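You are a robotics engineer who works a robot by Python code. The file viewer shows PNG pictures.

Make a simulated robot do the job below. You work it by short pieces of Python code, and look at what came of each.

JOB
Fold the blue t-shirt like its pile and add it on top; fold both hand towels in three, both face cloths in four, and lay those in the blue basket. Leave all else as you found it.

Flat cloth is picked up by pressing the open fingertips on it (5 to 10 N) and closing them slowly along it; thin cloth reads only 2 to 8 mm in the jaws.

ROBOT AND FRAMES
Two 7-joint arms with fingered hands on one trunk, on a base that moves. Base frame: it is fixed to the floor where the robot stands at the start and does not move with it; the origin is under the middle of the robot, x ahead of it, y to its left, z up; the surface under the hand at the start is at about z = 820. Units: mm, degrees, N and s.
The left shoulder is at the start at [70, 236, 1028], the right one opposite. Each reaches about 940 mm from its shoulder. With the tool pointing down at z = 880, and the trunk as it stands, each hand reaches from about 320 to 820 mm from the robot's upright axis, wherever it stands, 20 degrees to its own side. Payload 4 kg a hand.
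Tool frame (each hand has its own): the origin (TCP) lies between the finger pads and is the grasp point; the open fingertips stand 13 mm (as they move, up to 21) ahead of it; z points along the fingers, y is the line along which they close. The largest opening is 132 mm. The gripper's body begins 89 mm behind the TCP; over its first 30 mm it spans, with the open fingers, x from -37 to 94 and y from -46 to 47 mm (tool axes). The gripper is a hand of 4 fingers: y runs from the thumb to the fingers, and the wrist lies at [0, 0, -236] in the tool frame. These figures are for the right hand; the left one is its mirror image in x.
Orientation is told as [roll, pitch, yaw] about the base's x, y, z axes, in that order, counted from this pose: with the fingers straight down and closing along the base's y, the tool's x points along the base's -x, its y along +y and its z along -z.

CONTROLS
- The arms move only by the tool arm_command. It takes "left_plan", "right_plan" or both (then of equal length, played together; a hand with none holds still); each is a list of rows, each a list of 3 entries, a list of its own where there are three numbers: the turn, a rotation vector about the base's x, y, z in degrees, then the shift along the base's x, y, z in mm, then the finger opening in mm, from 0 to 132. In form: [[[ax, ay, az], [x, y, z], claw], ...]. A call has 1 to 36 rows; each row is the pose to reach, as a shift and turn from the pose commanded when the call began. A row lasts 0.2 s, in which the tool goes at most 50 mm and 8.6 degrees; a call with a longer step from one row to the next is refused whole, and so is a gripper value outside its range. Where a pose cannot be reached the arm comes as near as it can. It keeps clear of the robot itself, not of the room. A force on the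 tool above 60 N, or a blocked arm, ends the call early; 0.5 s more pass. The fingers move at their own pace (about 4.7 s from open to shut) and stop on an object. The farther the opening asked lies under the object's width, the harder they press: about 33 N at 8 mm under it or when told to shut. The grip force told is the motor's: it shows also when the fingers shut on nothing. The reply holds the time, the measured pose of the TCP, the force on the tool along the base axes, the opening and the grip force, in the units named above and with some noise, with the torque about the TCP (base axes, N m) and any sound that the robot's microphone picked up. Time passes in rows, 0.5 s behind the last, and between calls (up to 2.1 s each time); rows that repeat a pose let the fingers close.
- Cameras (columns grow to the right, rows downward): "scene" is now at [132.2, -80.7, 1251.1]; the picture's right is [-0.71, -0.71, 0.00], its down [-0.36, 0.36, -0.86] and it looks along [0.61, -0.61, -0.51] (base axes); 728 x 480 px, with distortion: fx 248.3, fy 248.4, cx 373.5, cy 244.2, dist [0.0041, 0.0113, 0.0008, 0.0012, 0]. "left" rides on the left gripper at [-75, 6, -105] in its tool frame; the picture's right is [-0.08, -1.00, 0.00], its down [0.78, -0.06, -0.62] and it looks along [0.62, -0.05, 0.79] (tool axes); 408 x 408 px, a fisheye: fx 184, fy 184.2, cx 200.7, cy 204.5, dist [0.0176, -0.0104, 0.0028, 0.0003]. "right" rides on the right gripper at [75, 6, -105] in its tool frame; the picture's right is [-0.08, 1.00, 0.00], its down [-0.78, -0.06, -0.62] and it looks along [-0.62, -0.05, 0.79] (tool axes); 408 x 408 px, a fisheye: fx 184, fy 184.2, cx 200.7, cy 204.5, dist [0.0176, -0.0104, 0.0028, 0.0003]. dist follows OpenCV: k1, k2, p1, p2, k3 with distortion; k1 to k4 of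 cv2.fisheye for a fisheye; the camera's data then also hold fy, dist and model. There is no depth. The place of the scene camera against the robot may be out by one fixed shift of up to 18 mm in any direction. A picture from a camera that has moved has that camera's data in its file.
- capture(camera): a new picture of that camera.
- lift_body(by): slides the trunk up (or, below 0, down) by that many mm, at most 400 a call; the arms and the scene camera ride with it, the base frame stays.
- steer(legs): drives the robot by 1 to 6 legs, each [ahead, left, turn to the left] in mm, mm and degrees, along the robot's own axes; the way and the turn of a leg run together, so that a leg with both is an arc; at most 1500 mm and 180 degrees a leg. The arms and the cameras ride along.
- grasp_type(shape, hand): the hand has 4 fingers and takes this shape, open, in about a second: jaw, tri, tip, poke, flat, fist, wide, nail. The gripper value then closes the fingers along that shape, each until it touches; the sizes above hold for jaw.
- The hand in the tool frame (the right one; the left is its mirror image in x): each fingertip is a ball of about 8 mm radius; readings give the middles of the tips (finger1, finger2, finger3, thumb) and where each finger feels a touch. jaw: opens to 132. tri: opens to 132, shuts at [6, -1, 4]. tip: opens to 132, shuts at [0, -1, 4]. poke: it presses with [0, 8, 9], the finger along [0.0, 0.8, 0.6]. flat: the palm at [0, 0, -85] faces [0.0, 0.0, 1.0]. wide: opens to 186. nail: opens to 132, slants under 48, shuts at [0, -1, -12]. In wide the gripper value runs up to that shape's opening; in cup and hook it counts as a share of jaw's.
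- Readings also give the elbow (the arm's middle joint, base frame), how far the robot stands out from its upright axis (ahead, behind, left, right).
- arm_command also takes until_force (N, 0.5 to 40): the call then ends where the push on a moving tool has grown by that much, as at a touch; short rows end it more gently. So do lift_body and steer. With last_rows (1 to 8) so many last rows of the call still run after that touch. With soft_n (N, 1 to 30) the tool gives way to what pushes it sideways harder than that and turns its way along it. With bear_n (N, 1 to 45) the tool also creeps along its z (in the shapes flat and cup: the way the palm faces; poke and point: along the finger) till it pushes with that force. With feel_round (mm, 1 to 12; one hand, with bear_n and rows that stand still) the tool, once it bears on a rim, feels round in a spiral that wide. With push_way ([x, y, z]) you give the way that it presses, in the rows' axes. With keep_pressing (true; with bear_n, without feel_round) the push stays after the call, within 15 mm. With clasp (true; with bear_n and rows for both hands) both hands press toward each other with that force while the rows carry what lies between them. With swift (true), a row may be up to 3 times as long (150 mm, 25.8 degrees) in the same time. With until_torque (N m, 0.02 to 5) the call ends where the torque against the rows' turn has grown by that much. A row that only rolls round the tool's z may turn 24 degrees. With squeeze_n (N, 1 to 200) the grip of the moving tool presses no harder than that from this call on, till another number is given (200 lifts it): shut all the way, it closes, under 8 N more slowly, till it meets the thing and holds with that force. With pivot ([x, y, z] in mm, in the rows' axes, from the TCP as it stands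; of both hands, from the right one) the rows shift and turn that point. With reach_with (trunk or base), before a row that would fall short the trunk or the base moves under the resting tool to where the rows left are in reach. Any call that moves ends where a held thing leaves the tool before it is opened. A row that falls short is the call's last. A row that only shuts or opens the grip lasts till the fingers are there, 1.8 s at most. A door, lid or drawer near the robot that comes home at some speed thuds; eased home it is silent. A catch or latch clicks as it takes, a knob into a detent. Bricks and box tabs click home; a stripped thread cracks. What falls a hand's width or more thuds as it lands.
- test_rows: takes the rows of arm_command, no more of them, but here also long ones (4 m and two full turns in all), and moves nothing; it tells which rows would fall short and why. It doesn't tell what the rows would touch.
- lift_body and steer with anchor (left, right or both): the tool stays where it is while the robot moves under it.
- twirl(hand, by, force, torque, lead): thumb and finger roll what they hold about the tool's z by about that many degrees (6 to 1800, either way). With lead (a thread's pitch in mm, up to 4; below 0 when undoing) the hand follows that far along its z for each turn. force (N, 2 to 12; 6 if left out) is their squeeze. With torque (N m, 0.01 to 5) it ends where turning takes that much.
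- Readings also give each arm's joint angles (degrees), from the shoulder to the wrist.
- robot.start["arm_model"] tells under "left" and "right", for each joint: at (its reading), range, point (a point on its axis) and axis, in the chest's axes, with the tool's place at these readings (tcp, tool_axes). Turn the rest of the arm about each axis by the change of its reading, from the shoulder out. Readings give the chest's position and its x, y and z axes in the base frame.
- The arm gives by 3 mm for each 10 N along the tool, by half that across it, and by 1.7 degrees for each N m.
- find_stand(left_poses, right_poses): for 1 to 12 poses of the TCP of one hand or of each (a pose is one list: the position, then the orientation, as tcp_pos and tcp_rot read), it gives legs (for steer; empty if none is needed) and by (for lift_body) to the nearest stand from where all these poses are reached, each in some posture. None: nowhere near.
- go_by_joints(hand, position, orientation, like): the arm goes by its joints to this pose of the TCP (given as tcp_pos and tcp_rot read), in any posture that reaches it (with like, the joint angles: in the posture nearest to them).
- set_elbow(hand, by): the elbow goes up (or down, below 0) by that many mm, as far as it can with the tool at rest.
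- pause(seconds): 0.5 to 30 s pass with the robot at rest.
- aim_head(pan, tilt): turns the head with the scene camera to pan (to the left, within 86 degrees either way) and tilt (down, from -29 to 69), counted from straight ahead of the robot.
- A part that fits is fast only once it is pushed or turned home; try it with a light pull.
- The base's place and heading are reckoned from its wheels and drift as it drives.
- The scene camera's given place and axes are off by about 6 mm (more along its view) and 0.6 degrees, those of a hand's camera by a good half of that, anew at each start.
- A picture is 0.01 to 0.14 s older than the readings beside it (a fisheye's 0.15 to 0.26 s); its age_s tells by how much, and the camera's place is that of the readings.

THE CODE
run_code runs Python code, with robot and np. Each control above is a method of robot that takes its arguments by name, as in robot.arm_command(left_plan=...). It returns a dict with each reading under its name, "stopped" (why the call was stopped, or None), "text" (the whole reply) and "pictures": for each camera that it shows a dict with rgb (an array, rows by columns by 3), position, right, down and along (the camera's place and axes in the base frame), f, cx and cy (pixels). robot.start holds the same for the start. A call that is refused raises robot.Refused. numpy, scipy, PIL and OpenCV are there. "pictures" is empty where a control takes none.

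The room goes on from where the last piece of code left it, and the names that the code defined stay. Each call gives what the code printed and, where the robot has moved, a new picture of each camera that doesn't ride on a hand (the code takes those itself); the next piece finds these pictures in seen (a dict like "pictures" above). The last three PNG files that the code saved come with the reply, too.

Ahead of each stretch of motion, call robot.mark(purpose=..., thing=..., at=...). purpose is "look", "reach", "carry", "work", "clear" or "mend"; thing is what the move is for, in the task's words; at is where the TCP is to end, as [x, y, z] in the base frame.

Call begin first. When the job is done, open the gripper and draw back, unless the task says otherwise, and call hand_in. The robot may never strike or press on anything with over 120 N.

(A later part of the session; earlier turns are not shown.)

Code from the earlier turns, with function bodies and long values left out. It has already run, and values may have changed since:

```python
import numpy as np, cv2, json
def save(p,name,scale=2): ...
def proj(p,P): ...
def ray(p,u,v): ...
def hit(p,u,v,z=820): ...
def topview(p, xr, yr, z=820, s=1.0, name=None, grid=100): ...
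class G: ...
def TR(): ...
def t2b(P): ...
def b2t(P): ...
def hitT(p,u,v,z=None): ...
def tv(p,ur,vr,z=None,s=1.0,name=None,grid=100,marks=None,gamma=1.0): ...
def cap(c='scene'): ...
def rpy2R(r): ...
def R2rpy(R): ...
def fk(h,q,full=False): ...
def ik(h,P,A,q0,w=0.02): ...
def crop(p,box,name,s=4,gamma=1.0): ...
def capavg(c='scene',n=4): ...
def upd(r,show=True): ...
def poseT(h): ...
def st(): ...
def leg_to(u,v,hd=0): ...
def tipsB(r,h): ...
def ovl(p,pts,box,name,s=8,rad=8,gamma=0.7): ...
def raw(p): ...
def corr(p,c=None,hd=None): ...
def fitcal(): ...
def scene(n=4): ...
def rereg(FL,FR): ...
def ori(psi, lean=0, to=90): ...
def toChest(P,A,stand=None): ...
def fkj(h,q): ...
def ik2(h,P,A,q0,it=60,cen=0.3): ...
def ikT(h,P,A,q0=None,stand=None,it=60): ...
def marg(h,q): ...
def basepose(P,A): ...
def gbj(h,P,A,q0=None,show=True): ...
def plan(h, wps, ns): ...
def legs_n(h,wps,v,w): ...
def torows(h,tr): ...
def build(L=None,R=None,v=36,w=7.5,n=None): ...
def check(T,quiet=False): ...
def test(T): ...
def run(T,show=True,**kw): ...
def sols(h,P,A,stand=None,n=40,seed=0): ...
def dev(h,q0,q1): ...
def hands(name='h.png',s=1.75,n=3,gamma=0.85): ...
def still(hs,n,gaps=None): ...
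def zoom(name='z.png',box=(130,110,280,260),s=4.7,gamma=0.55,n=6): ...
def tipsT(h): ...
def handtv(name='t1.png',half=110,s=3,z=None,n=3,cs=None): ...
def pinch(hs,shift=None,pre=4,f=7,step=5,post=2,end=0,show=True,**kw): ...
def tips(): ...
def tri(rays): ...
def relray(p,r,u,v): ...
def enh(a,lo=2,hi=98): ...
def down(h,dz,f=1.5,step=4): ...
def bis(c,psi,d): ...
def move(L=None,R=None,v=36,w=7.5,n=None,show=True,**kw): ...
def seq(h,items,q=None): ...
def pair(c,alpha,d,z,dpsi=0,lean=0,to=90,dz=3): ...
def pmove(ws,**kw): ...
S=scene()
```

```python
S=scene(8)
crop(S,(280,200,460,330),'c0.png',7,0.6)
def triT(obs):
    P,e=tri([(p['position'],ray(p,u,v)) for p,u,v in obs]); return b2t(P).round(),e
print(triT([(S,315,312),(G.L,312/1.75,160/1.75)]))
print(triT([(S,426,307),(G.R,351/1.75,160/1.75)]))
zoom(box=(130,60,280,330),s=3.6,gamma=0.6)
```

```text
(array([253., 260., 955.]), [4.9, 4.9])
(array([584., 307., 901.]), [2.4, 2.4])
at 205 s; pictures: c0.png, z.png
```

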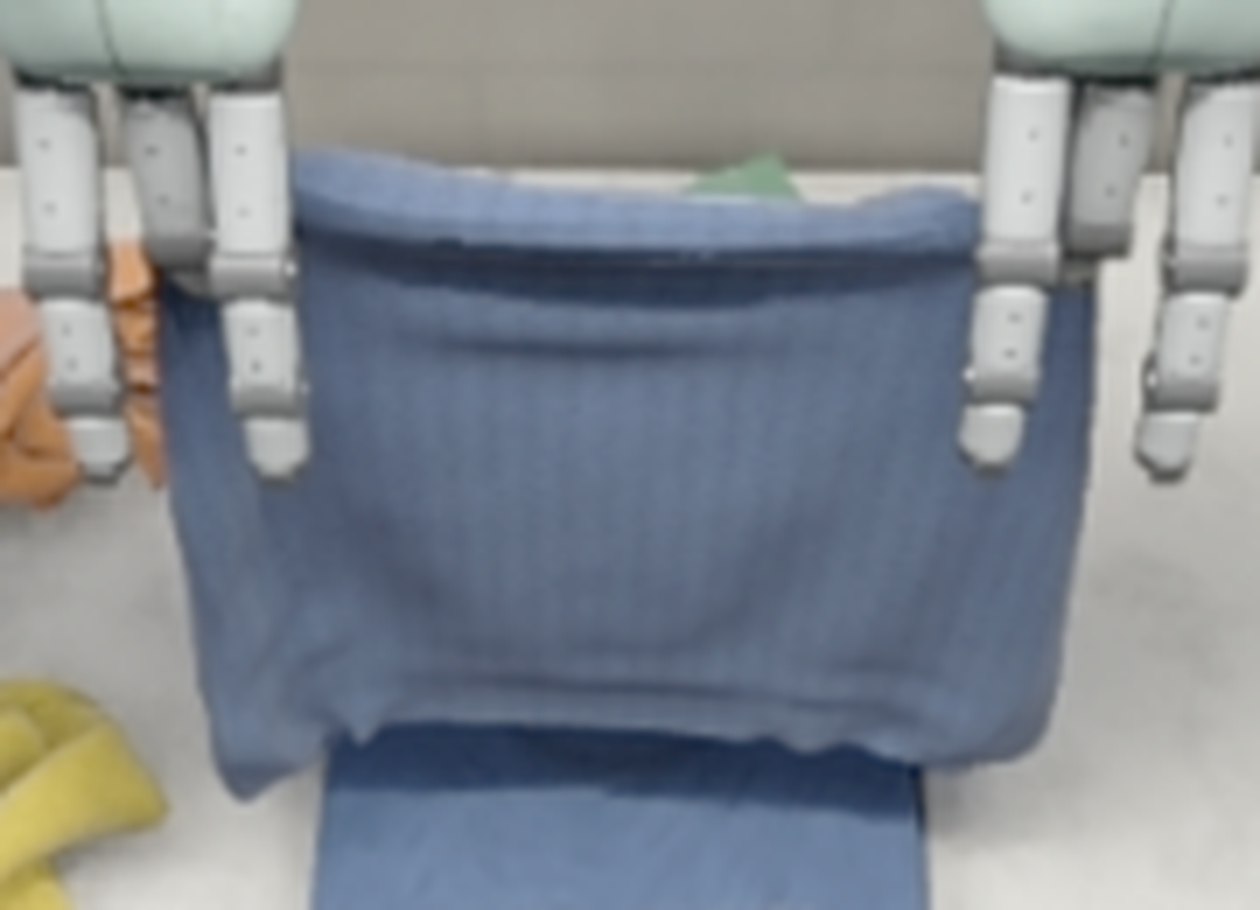

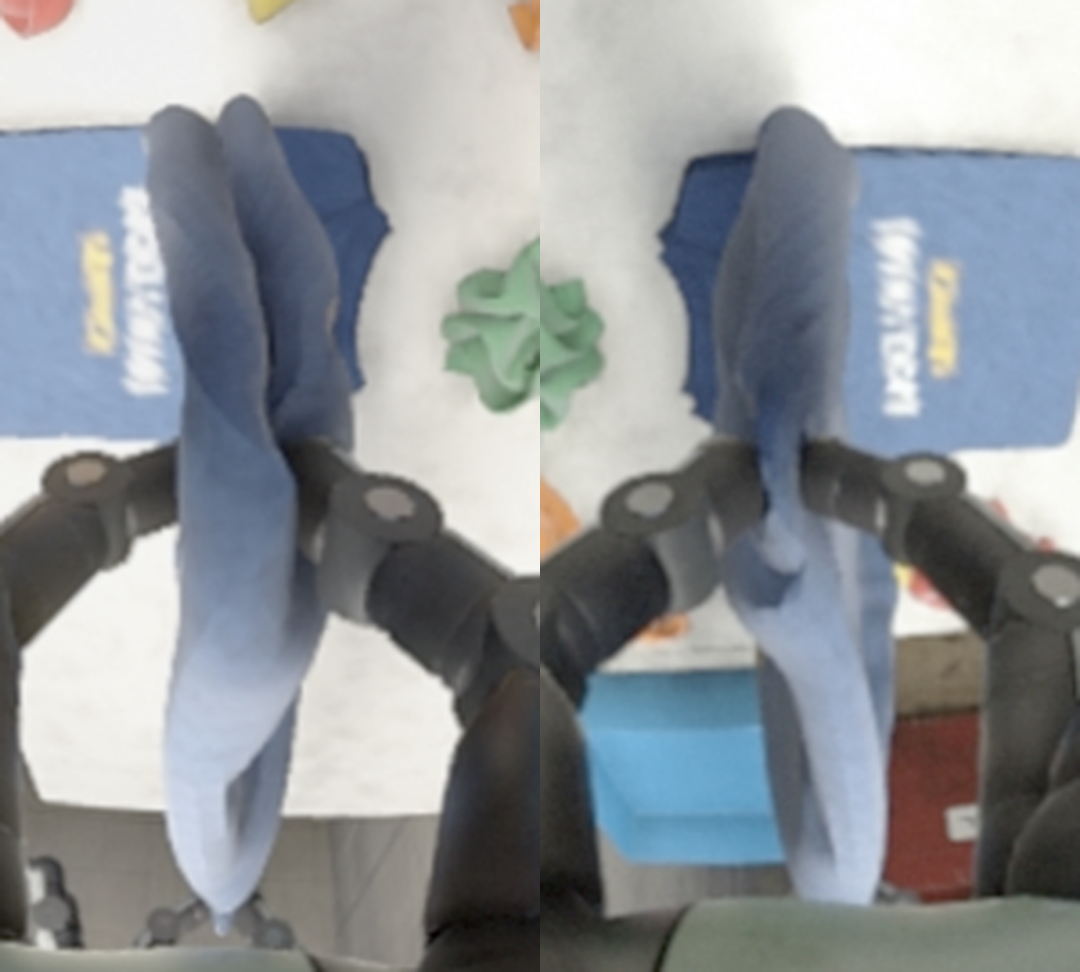

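```python
robot.mark(purpose='mend',thing='blue t-shirt, lay it back to tuck the sides in again',at=t2b([790,330,858]).tolist())
upd(robot.steer(legs=[leg_to(905,-295)]))
pmove([pair((905,90),0,233,1215),pair((905,45),0,233,1175),pair((905,110),0,233,1105),pair((905,220),0,233,985,0,5,270),pair((905,310),0,233,885,0,8,270)],v=26,w=5)
S=scene(); tv(S,(600,1250),(-50,500),s=1.6,name='t0.png',gamma=0.7,grid=50); hands()
```

```text
t 208.8 base uv [ 882. -287.] hd 0.1 chest z 1444.3
  left [ 766.6  183.  1251.3] y [-0. -1. -0.] z [ 0.  0. -1.] gap 11.9 gf 13.4 F [ 1.  -0.3 -0.7] q [129, 26, -117, 114, -68, 28, -5]
  right [ 999.1  184.  1253.8] y [-0. -1. -0.] z [ 0.  0. -1.] gap 8.6 gf 12.8 F [-0.8 -0.2 -0.8] q [127, 27, -114, 113, -72, 27, -6]
t 214.9 base uv [ 882. -287.] hd 0.1 chest z 1443.5
  left [786.6 311.3 884.8] y [-0.   -0.99  0.14] z [ 0.   -0.14 -0.99] gap 11.7 gf 13.1 F [ 1.7 -0.5  0.1] q [76, -4, -130, 34, -59, 27, -42]
  right [1019.4  311.4  887.9] y [ 0.   -0.99  0.14] z [ 0.   -0.14 -0.99] gap 8.8 gf 12.9 F [-1.6 -0.3 -0.1] q [77, 3, -128, 40, -60, 24, -44]
at 215 s; pictures: scene, t0.png, h.png
```

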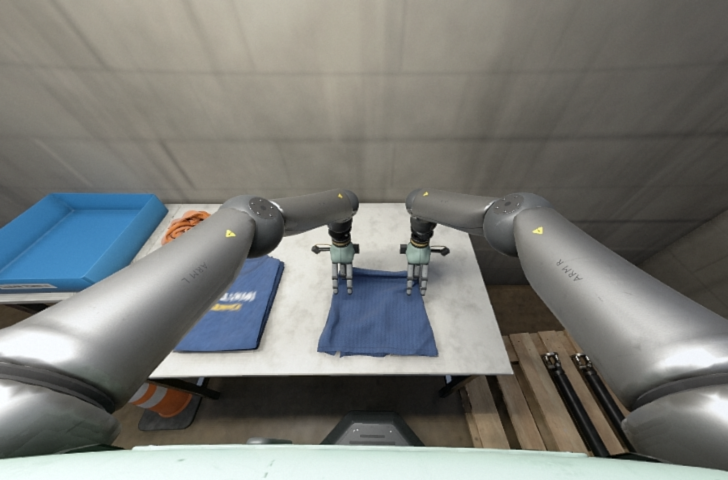

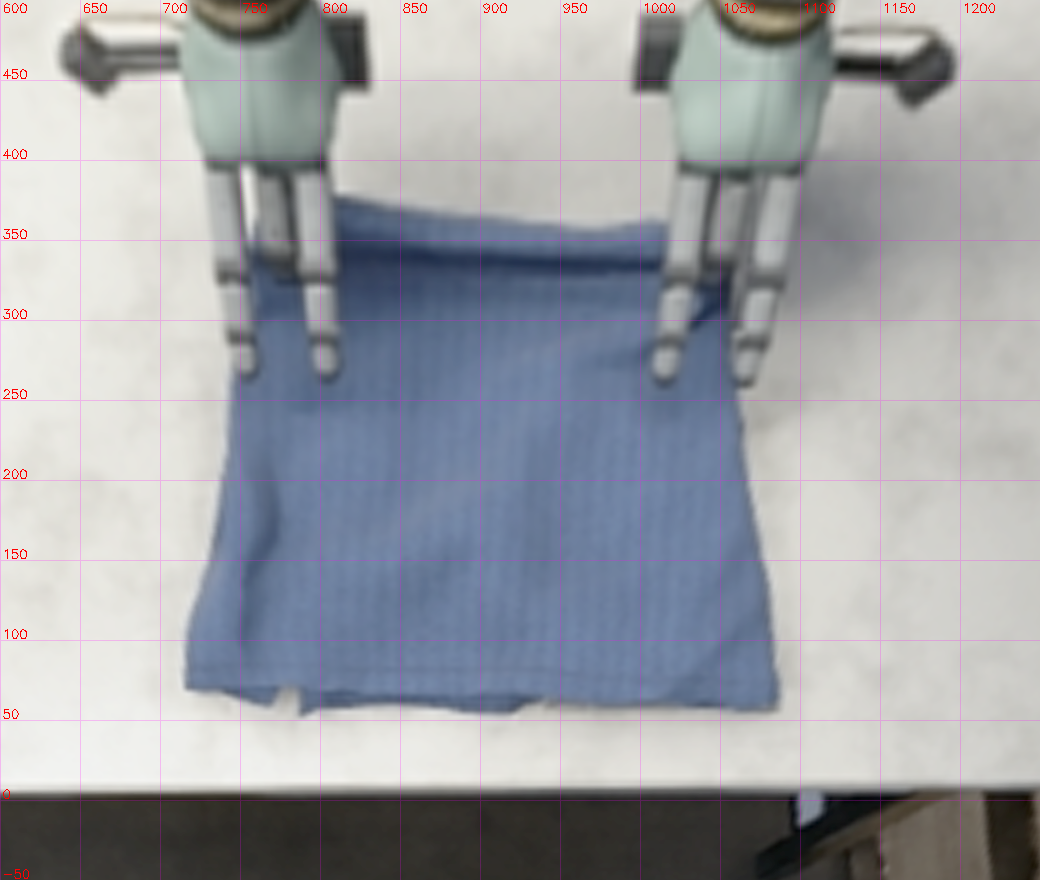

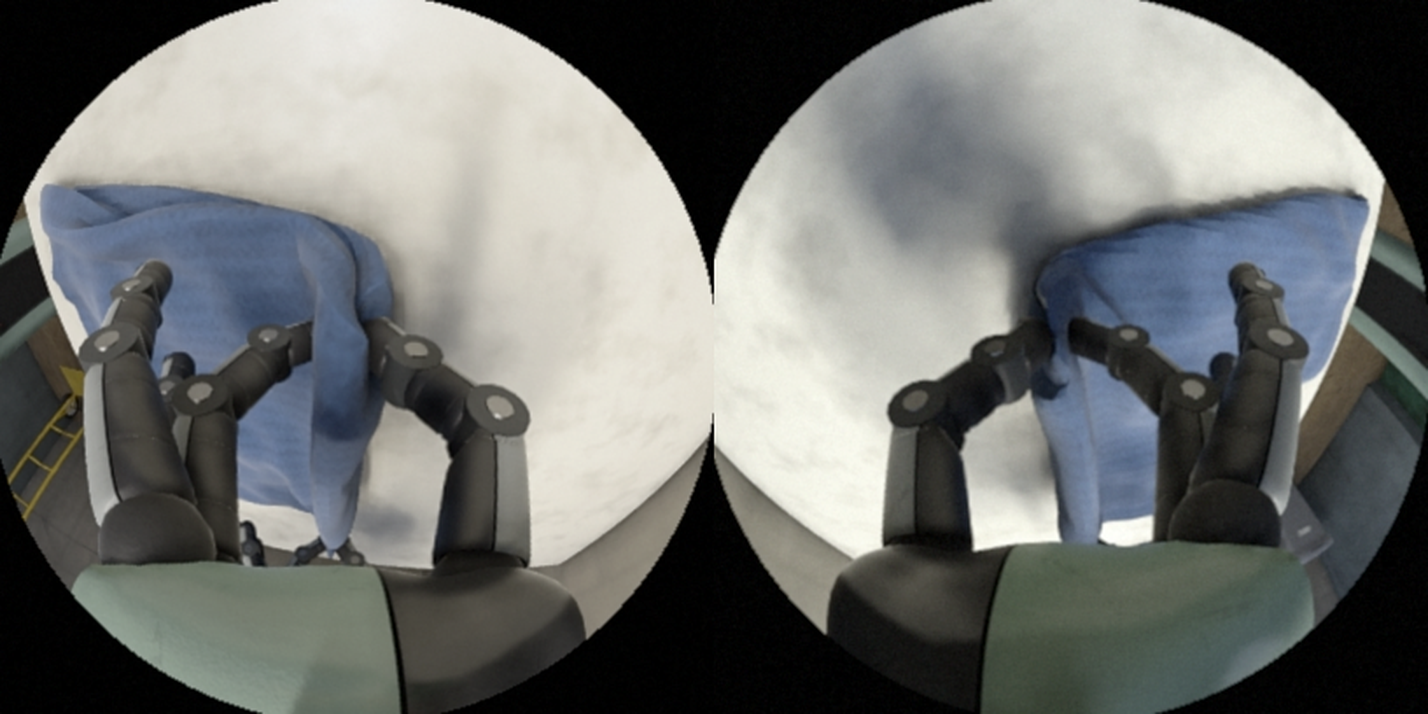

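```python
pmove([pair((905,200),0,232,1030),pair((905,50),0,232,1195),pair((905,-25),0,232,1215)],v=30,w=5,show=False)
S=scene(); crop(S,(280,230,470,440),'c0.png',4,0.6)
print(triT([(S,320,350),(S,320,350.1)]) if 0 else '')
hands()
```

```text
Traceback (most recent call last):
  File "code66", line 2, in <module>
    pmove([pair((905,200),0,232,1030),pair((905,50),0,232,1195),pair((905,-25),0,232,1215)],v=30,w=5,show=False)
    ~~~~~^^^^^^^^^^^^^^^^^^^^^^^^^^^^^^^^^^^^^^^^^^^^^^^^^^^^^^^^^^^^^^^^^^^^^^^^^^^^^^^^^^^^^^^^^^^^^^^^^^^^^^^
  File "code62", line 5, in pmove
    def pmove(ws,**kw): return move(L=[w[0] for w in ws],R=[w[1] for w in ws],**kw)
                               ~~~~^^^^^^^^^^^^^^^^^^^^^^^^^^^^^^^^^^^^^^^^^^^^^^^^
  File "code42", line 5, in move
    if 'short' in r['text']: raise RuntimeError('not moved: '+r['text'][:600])
                             ^^^^^^^^^^^^^^^^^^^^^^^^^^^^^^^^^^^^^^^^^^^^^^^^^
RuntimeError: not moved: left hand would fall short: row 17, 18 (row 17: joint 4, 5 at its end (1 is at the shoulder); short by 16.0 mm and 0.0 degrees; the last pose is in reach with the trunk moved by -150.0 mm; with reach_with the robot looks for a place from which the rows are in reach)
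right hand would fall short: row 16, 17, 18 (row 16: joint 4, 5 at its end (1 is at the shoulder); short by 14.0 mm and 0.0 degrees; the last pose is in reach with the trunk moved by -200.0 mm; with reach_with the robot looks for a place from which the rows are in reach)
left fingertips at the last pose, as now bent (base frame): [
at 215 s; pictures: scene
```

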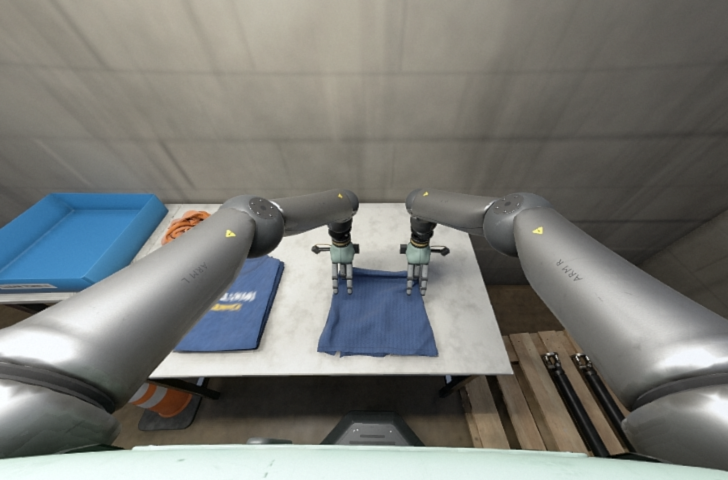

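```python
pmove([pair((905,200),0,232,1030,0,10,270),pair((905,50),0,232,1195,0,15,270),pair((905,-25),0,232,1215,0,18,270)],v=30,w=5)
S=scene(); crop(S,(280,230,470,460),'c0.png',4,0.6)
hands()
```

```text
t 219.8 base uv [ 882. -287.] hd 0.1 chest z 1444.6
  left [ 790.   -26.1 1214.6] y [ 0.   -0.95  0.31] z [-0.   -0.31 -0.95] gap 9.2 gf 13.2 F [ 0.5 -0.2 -0.4] q [117, 29, -102, 139, -66, 33, 23]
  right [1021.8  -26.7 1218.2] y [ 0.   -0.95  0.31] z [ 0.   -0.31 -0.95] gap 8.6 gf 13.0 F [-0.8  0.  -0.9] q [120, 38, -104, 143, -69, 35, 17]
at 221 s; pictures: scene, c0.png, h.png
```

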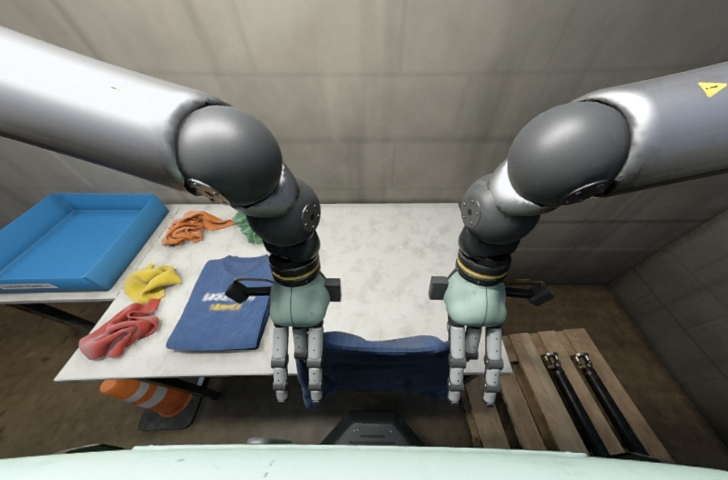

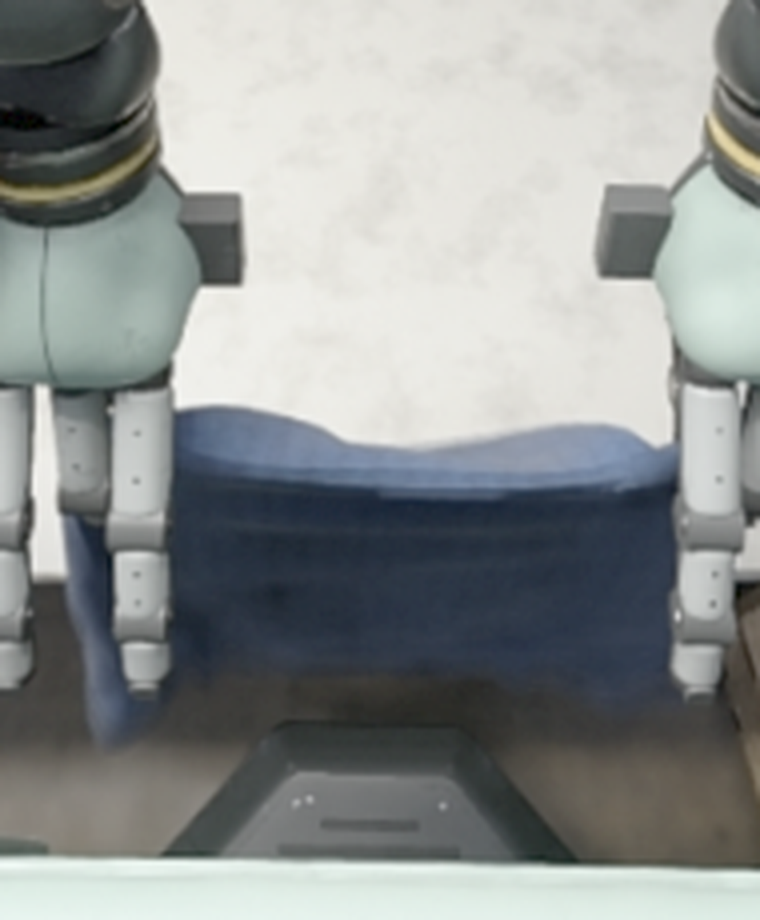

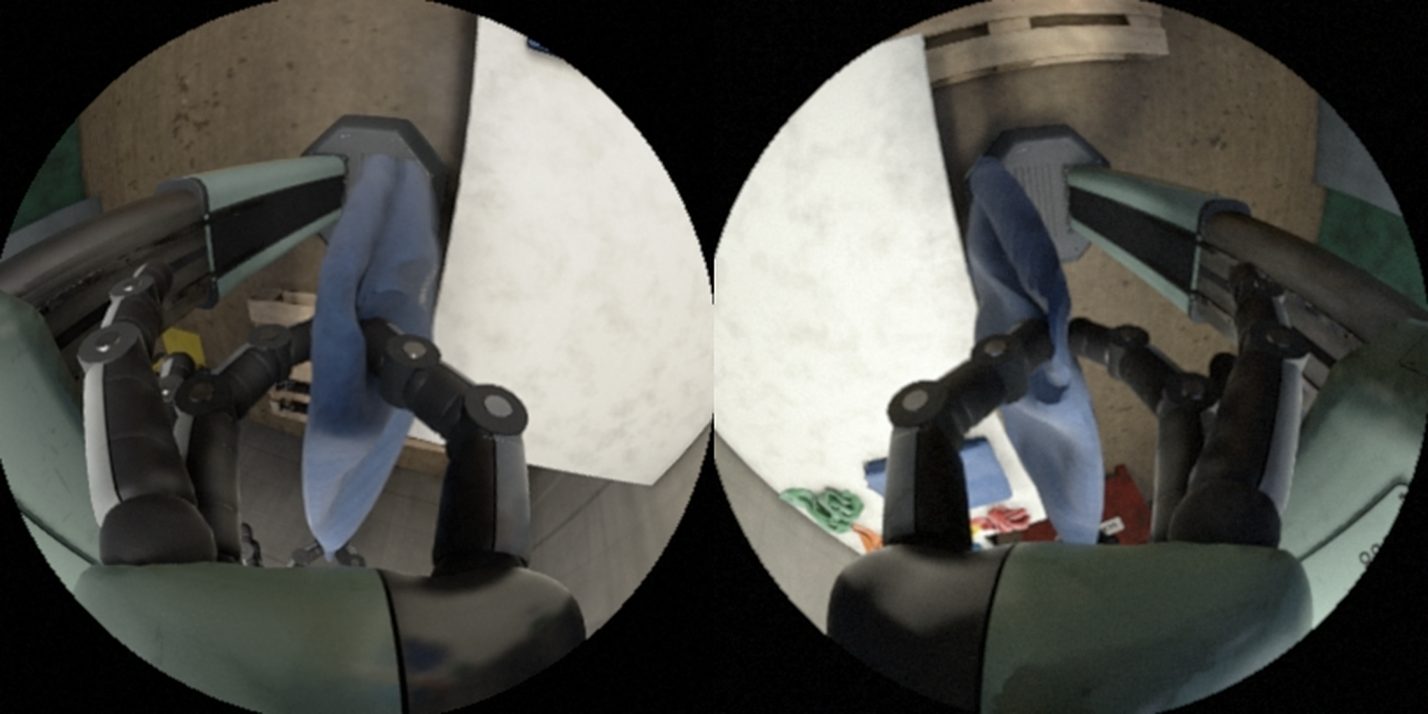

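```python
pmove([pair((905,-25),0,231,1125,0,16,270),pair((905,50),0,231,1045,0,12,270),pair((905,180),0,231,940,0,8,270),pair((905,285),0,231,868,0,6,270)],v=22,w=5)
S=scene(); tv(S,(600,1250),(-80,450),s=1.6,name='t0.png',gamma=0.7,grid=50)
```

```text
t 228.0 base uv [ 882. -287.] hd 0.1 chest z 1444.3
  left [789.9 285.1 867.4] y [-0.01 -0.99  0.11] z [-0.   -0.11 -0.99] gap 9.2 gf 13.1 F [ 1.2 -0.5  0.1] q [76, 1, -128, 48, -55, 18, -35]
  right [1019.8  286.1  870.9] y [-0.   -0.99  0.11] z [ 0.   -0.11 -0.99] gap 8.6 gf 13.4 F [-0.8 -0.3  0. ] q [78, 8, -128, 54, -54, 16, -37]
at 228 s; pictures: scene, t0.png
```

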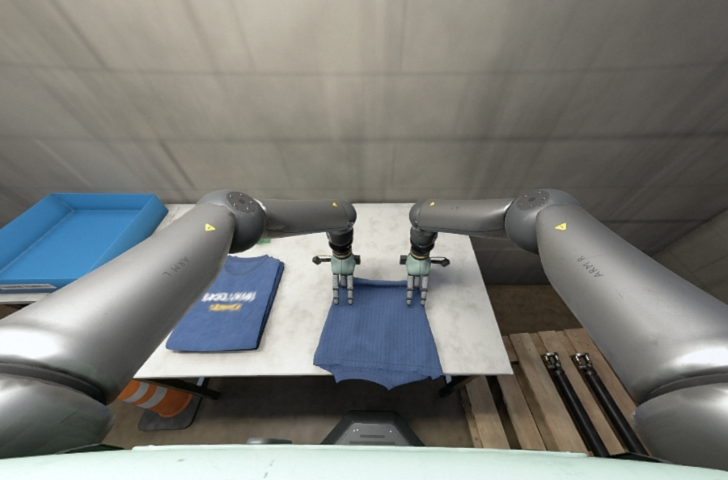

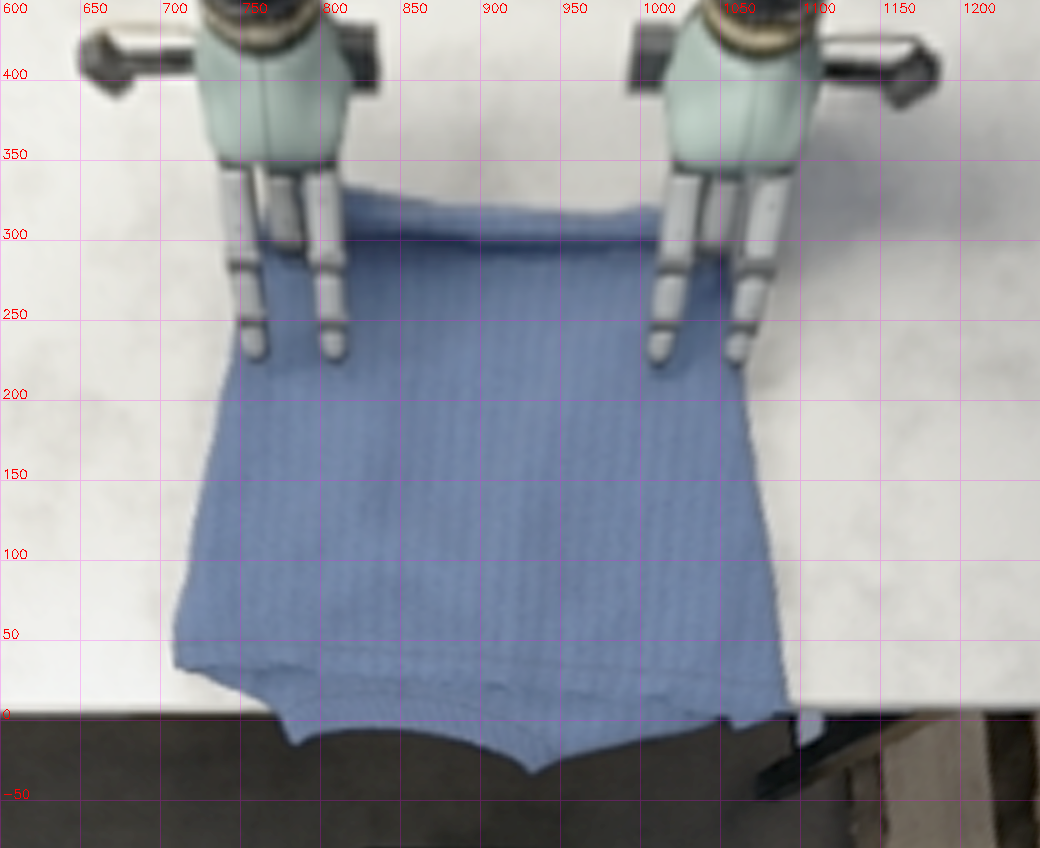

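```python
move(L=[((790,300,852),None,0)],R=[((1019,320,856),None,0)],v=12,show=False)
robot.mark(purpose='clear',thing='blue t-shirt',at=t2b([720,150,960]).tolist())
move(L=[((790,314,852),None,30),((790,345,858),None,50),((775,340,920),ori(-60),50),((690,130,960),ori(0),46)],R=[((1019,334,856),None,30),((1019,365,862),None,50),((1035,360,925),ori(240),50),((1120,120,960),ori(180),46)],n=[6,4,3,6])
S=scene(); tv(S,(600,1250),(-80,450),s=1.6,name='t0.png',gamma=0.7,grid=50); hands()
```

```text
Traceback (most recent call last):
  File "code69", line 4, in <module>
    move(L=[((790,314,852),None,30),((790,345,858),None,50),((775,340,920),ori(-60),50),((690,130,960),ori(0),46)],R=[((1019,334,856),None,30),((1019,365,862),None,50),((1035,360,925),ori(240),50),((1120,120,960),ori(180),46)],n=[6,4,3,6])
    ~~~~^^^^^^^^^^^^^^^^^^^^^^^^^^^^^^^^^^^^^^^^^^^^^^^^^^^^^^^^^^^^^^^^^^^^^^^^^^^^^^^^^^^^^^^^^^^^^^^^^^^^^^^^^^^^^^^^^^^^^^^^^^^^^^^^^^^^^^^^^^^^^^^^^^^^^^^^^^^^^^^^^^^^^^^^^^^^^^^^^^^^^^^^^^^^^^^^^^^^^^^^^^^^^^^^^^^^^^^^^^^^^^^^^^^^^^^
  File "code42", line 5, in move
    if 'short' in r['text']: raise RuntimeError('not moved: '+r['text'][:600])
                             ^^^^^^^^^^^^^^^^^^^^^^^^^^^^^^^^^^^^^^^^^^^^^^^^^
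RuntimeError: not moved: left hand would fall short: row 8, 9, 10, 11 (row 8: joint 3 at its end (1 is at the shoulder); short by 10.0 mm and 0.0 degrees; another posture of the arm reaches the last pose; with reach_with the robot looks for a place from which the rows are in reach)
right hand would fall short: row 8, 9, 10, 11 (row 8: joint 3 at its end (1 is at the shoulder); short by 12.0 mm and 0.0 degrees; another posture of the arm reaches the last pose; with reach_with the robot looks for a place from which the rows are in reach)
left fingertips at the last pose, as now bent (base frame): [[376.0, -864.0, 956.0]
at 229 s; pictures: scene
```

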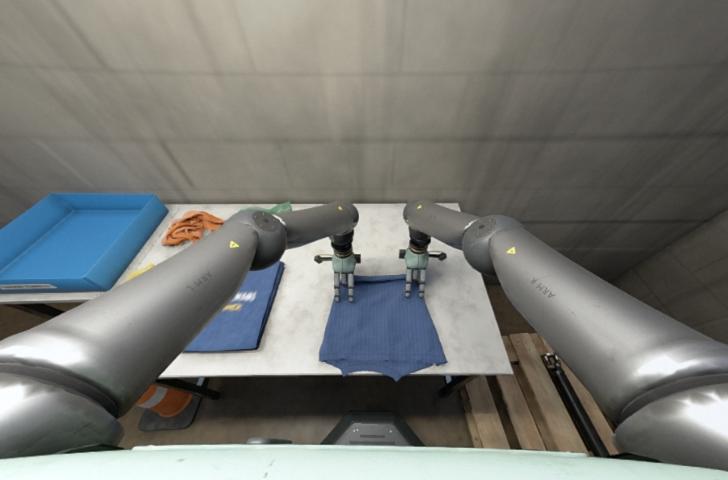

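```python
move(L=[((790,310,854),ori(-90),30),((790,335,864),ori(-90,6,90),50),((775,325,920),ori(-60),50),((690,130,960),ori(0),46)],R=[((1019,330,858),ori(270),30),((1019,352,868),ori(270,6,90),50),((1035,340,925),ori(240),50),((1120,120,960),ori(180),46)],n=[6,4,3,6])
S=scene(); tv(S,(600,1250),(-80,450),s=1.6,name='t0.png',gamma=0.7,grid=50); hands()
```

```text
t 235.3 base uv [ 882. -288.] hd 0.1 chest z 1444.8
  left [690.1 128.8 960.8] y [ 1.    0.01 -0.  ] z [-0.   -0.01 -1.  ] gap 45.3 gf 0.0 F [-0.  -0.2  0.3] q [74, 42, -102, 111, -73, -19, 68]
  right [1120.6  116.8  961.3] y [-1. -0. -0.] z [ 0.  0. -1.] gap 45.5 gf 0.1 F [ 0.2 -0.   0. ] q [71, 51, -99, 114, -73, -21, 61]
at 235 s; pictures: scene, t0.png, h.png
```

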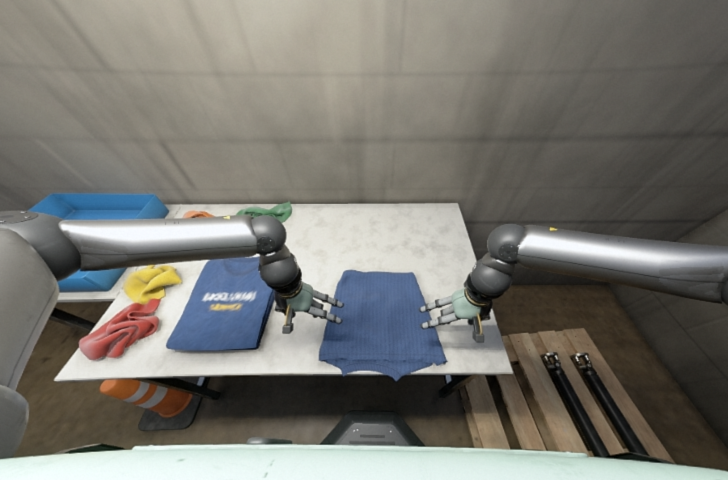

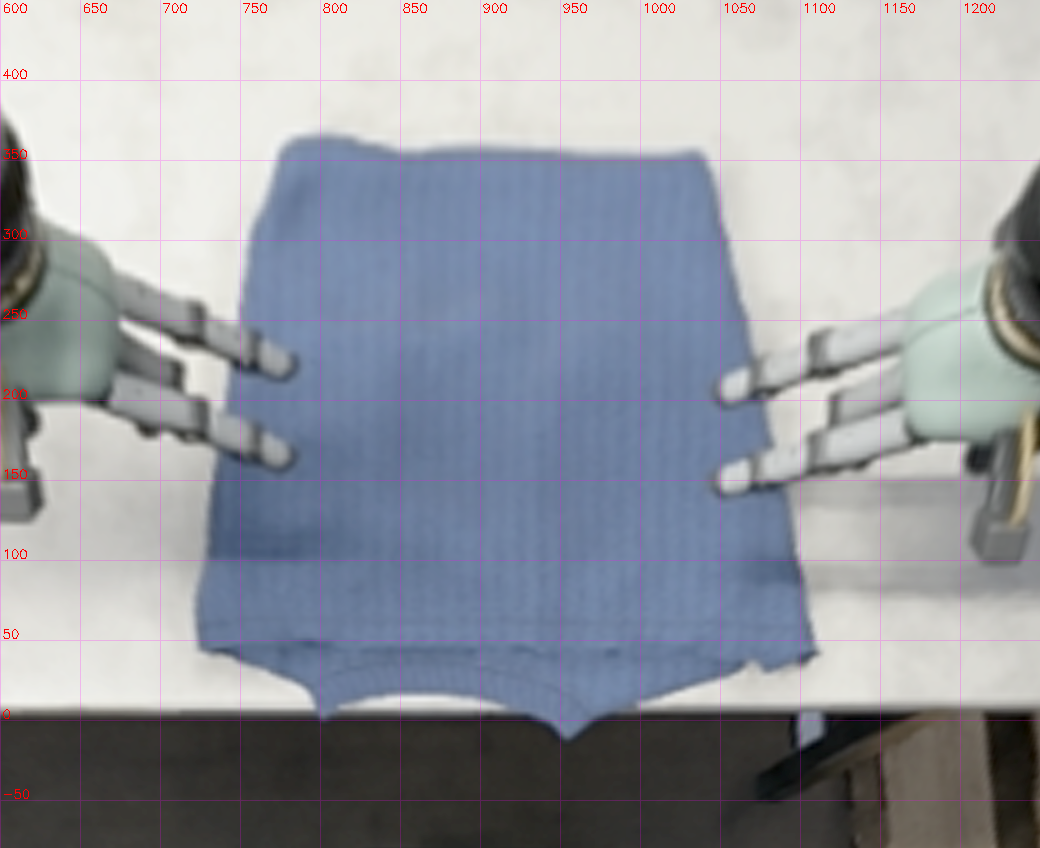

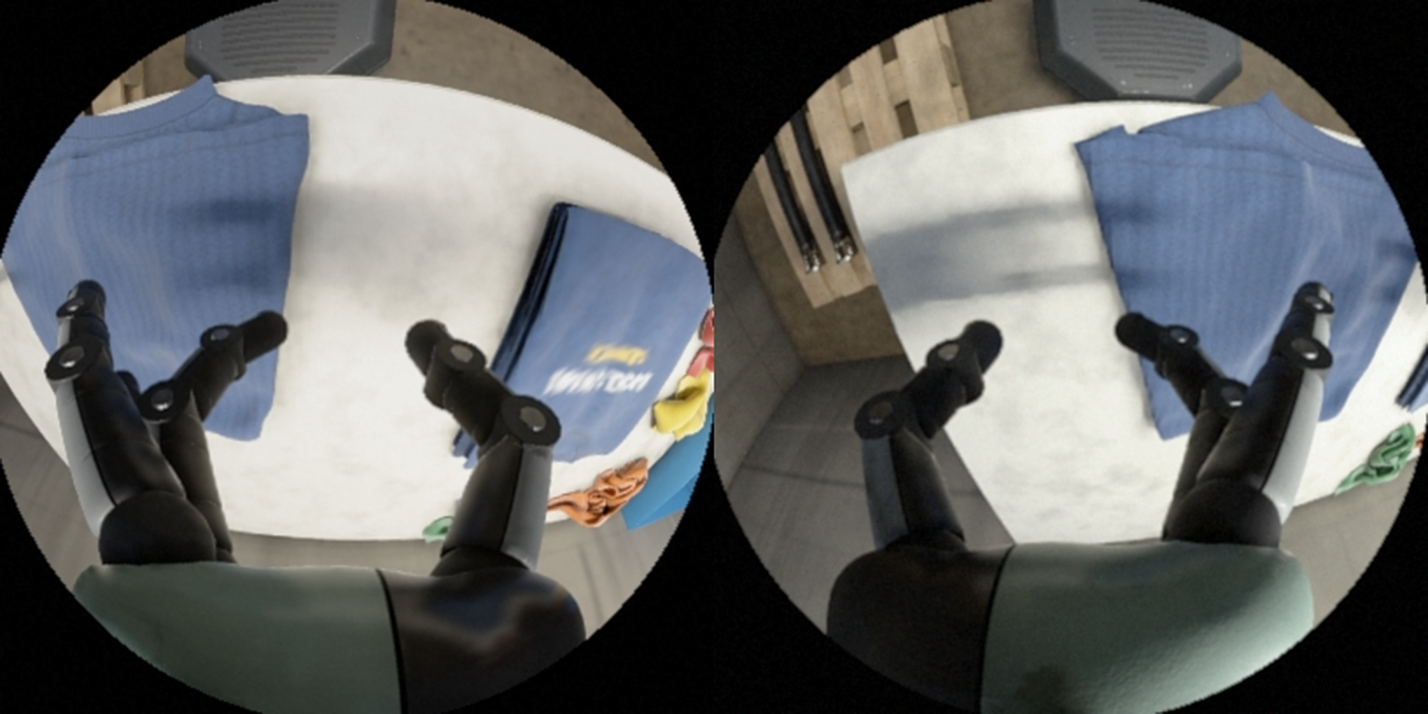

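```python
robot.mark(purpose='mend',thing='blue t-shirt, open the hem half',at=t2b([770,73,845]).tolist())
move(L=[((768,74,880),ori(-90,2,90),42)],R=[((1084,66,882),ori(270,2,90),42)])
handtv(z=832)
```

```text
t 239.1 base uv [ 882. -287.] hd 0.1 chest z 1444.2
  left [768.   74.6 880.3] y [ 0.   -1.   -0.03] z [-0.    0.03 -1.  ] gap 41.6 gf 0.1 F [ 0.1 -0.1  0.2] q [71, 26, -117, 108, -60, -28, -12]
  right [1083.9   67.1  881.2] y [ 0.   -1.   -0.03] z [-0.    0.03 -1.  ] gap 41.6 gf 0.0 F [ 0.2 -0.2  0. ] q [67, 44, -113, 113, -58, -32, -26]
at 239 s; pictures: scene, t1.png
```

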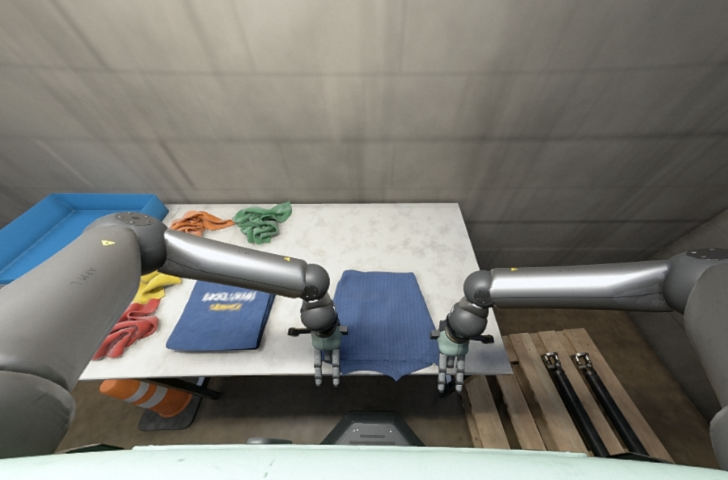

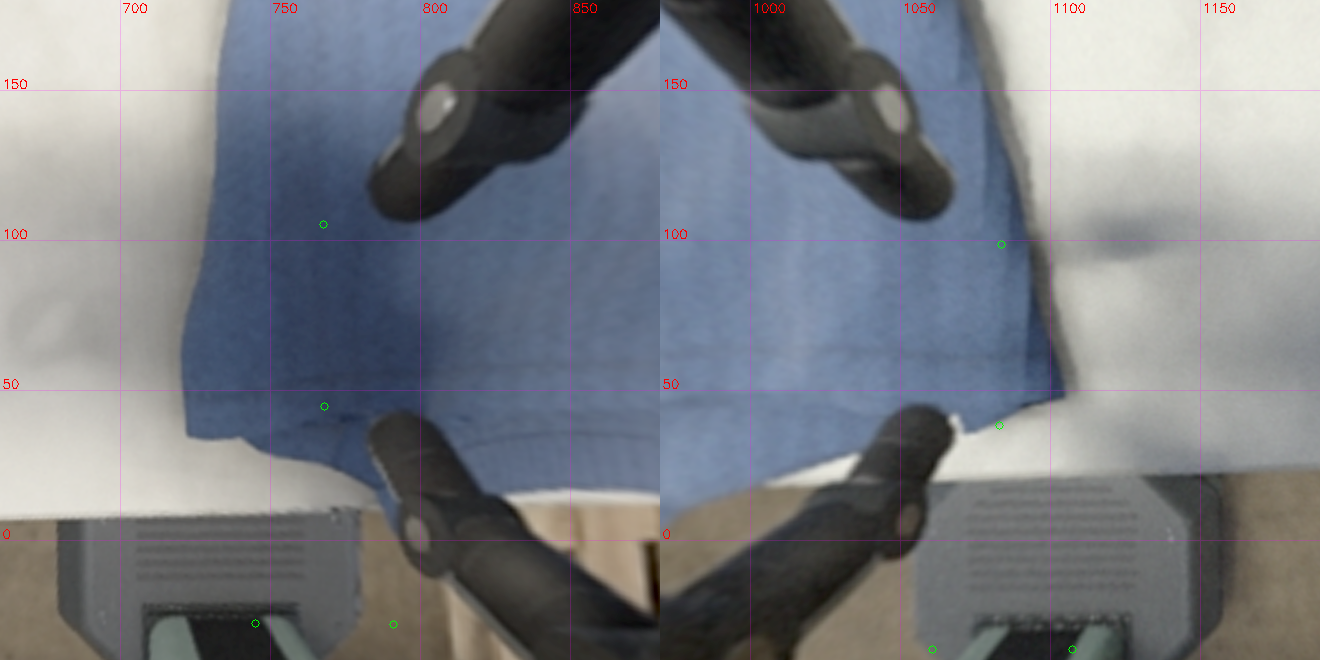

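```python
def light(spec,gap=None,f=1.5,sq=10,lift=0):
    # spec: hand -> shift while closing; each hand first feels down to a light touch
    for h in spec:
        down(h,22,f); print(h,'touch z',poseT(h)[0][2].round(1))
    W={h:[(poseT(h)[0]+np.array(s)+[0,0,lift],None,4),(None,None,0)] for h,s in spec.items()}
    n=int(np.ceil(max(G.gap[h] for h in spec)/5))
    return move(L=W.get('left'),R=W.get('right'),n=[n,3],squeeze_n=sq)
move(L=[((742,62,846),None,42)],R=[((1076,65,850),None,42)],v=14,show=False)
light({'left':(0,-14,-1),'right':(0,-14,-1)},f=2)
tips(); zoom(box=(110,100,300,290),s=3.7)
```

```text
left touch z 837.8
right touch z 840.0
t 246.2 base uv [ 882. -287.] hd 0.1 chest z 1444.3
  left [742.4  49.1 837.7] y [ 0.   -1.   -0.03] z [-0.    0.03 -1.  ] gap 10.8 gf 10.2 F [0.1 0.5 1.8] q [66, 30, -120, 106, -53, -33, -19]
  right [1076.    50.7  839.4] y [-0.   -1.   -0.03] z [-0.    0.03 -1.  ] gap 8.4 gf 9.8 F [-0.2  1.   3. ] q [62, 42, -114, 108, -52, -34, -30]
left [[-22.8, 77.0, 3.9], [0.3, 5.6, 1.5], [23.0, 86.0, 1.1], [0.2, -12.1, 2.0]] Tq [ 0.05 -0.    0.01] []
right [[23.1, 84.2, 2.5], [0.0, 6.7, 3.0], [-23.4, 77.2, 4.2], [0.2, -12.2, 2.9]] Tq [0.03 0.03 0.01] []
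at 246 s; pictures: scene, z.png
```

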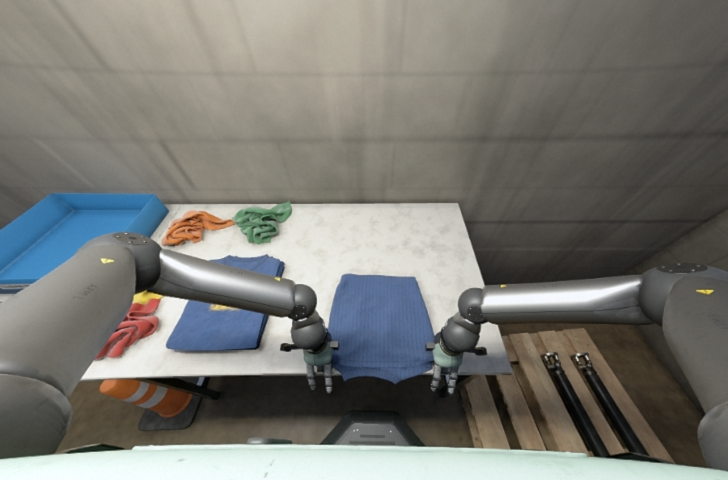

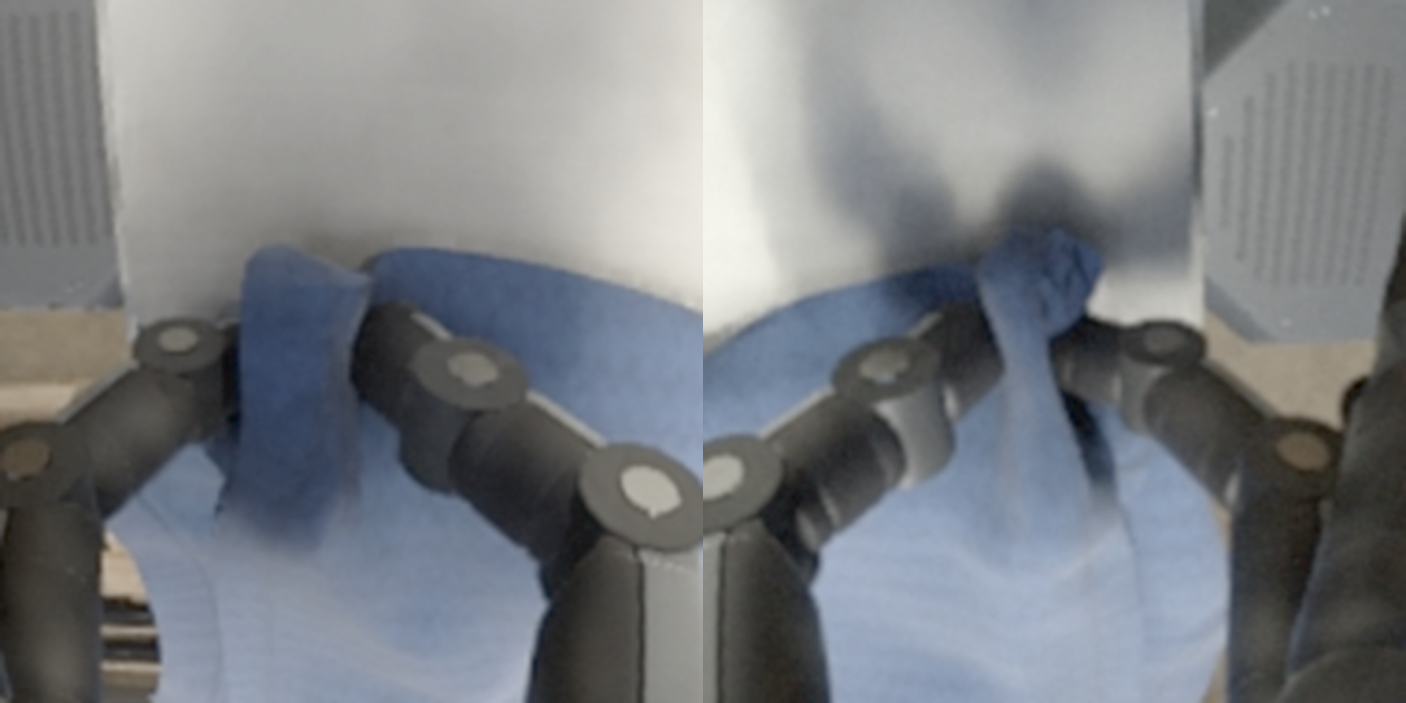

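```python
move(L=[((742,62,868),None,0),((742,150,960),ori(-90),0)],R=[((1076,63,870),None,0),((1076,150,963),ori(270),0)],v=22)
S=scene(); tv(S,(600,1250),(-80,450),s=1.6,name='t0.png',gamma=0.7,grid=50); hands()
```

```text
t 248.4 base uv [ 882. -287.] hd 0.1 chest z 1444.5
  left [741.8 149.5 959.6] y [ 0. -1. -0.] z [-0.  0. -1.] gap 10.6 gf 10.4 F [ 0.1 -0.3  0. ] q [82, 31, -112, 106, -67, -14, -16]
  right [1076.6  149.7  962.5] y [ 0. -1.  0.] z [-0. -0. -1.] gap 7.7 gf 10.4 F [ 0.1 -0.2 -0.2] q [78, 41, -106, 108, -70, -16, -25]
at 250 s; pictures: scene, t0.png, h.png
```

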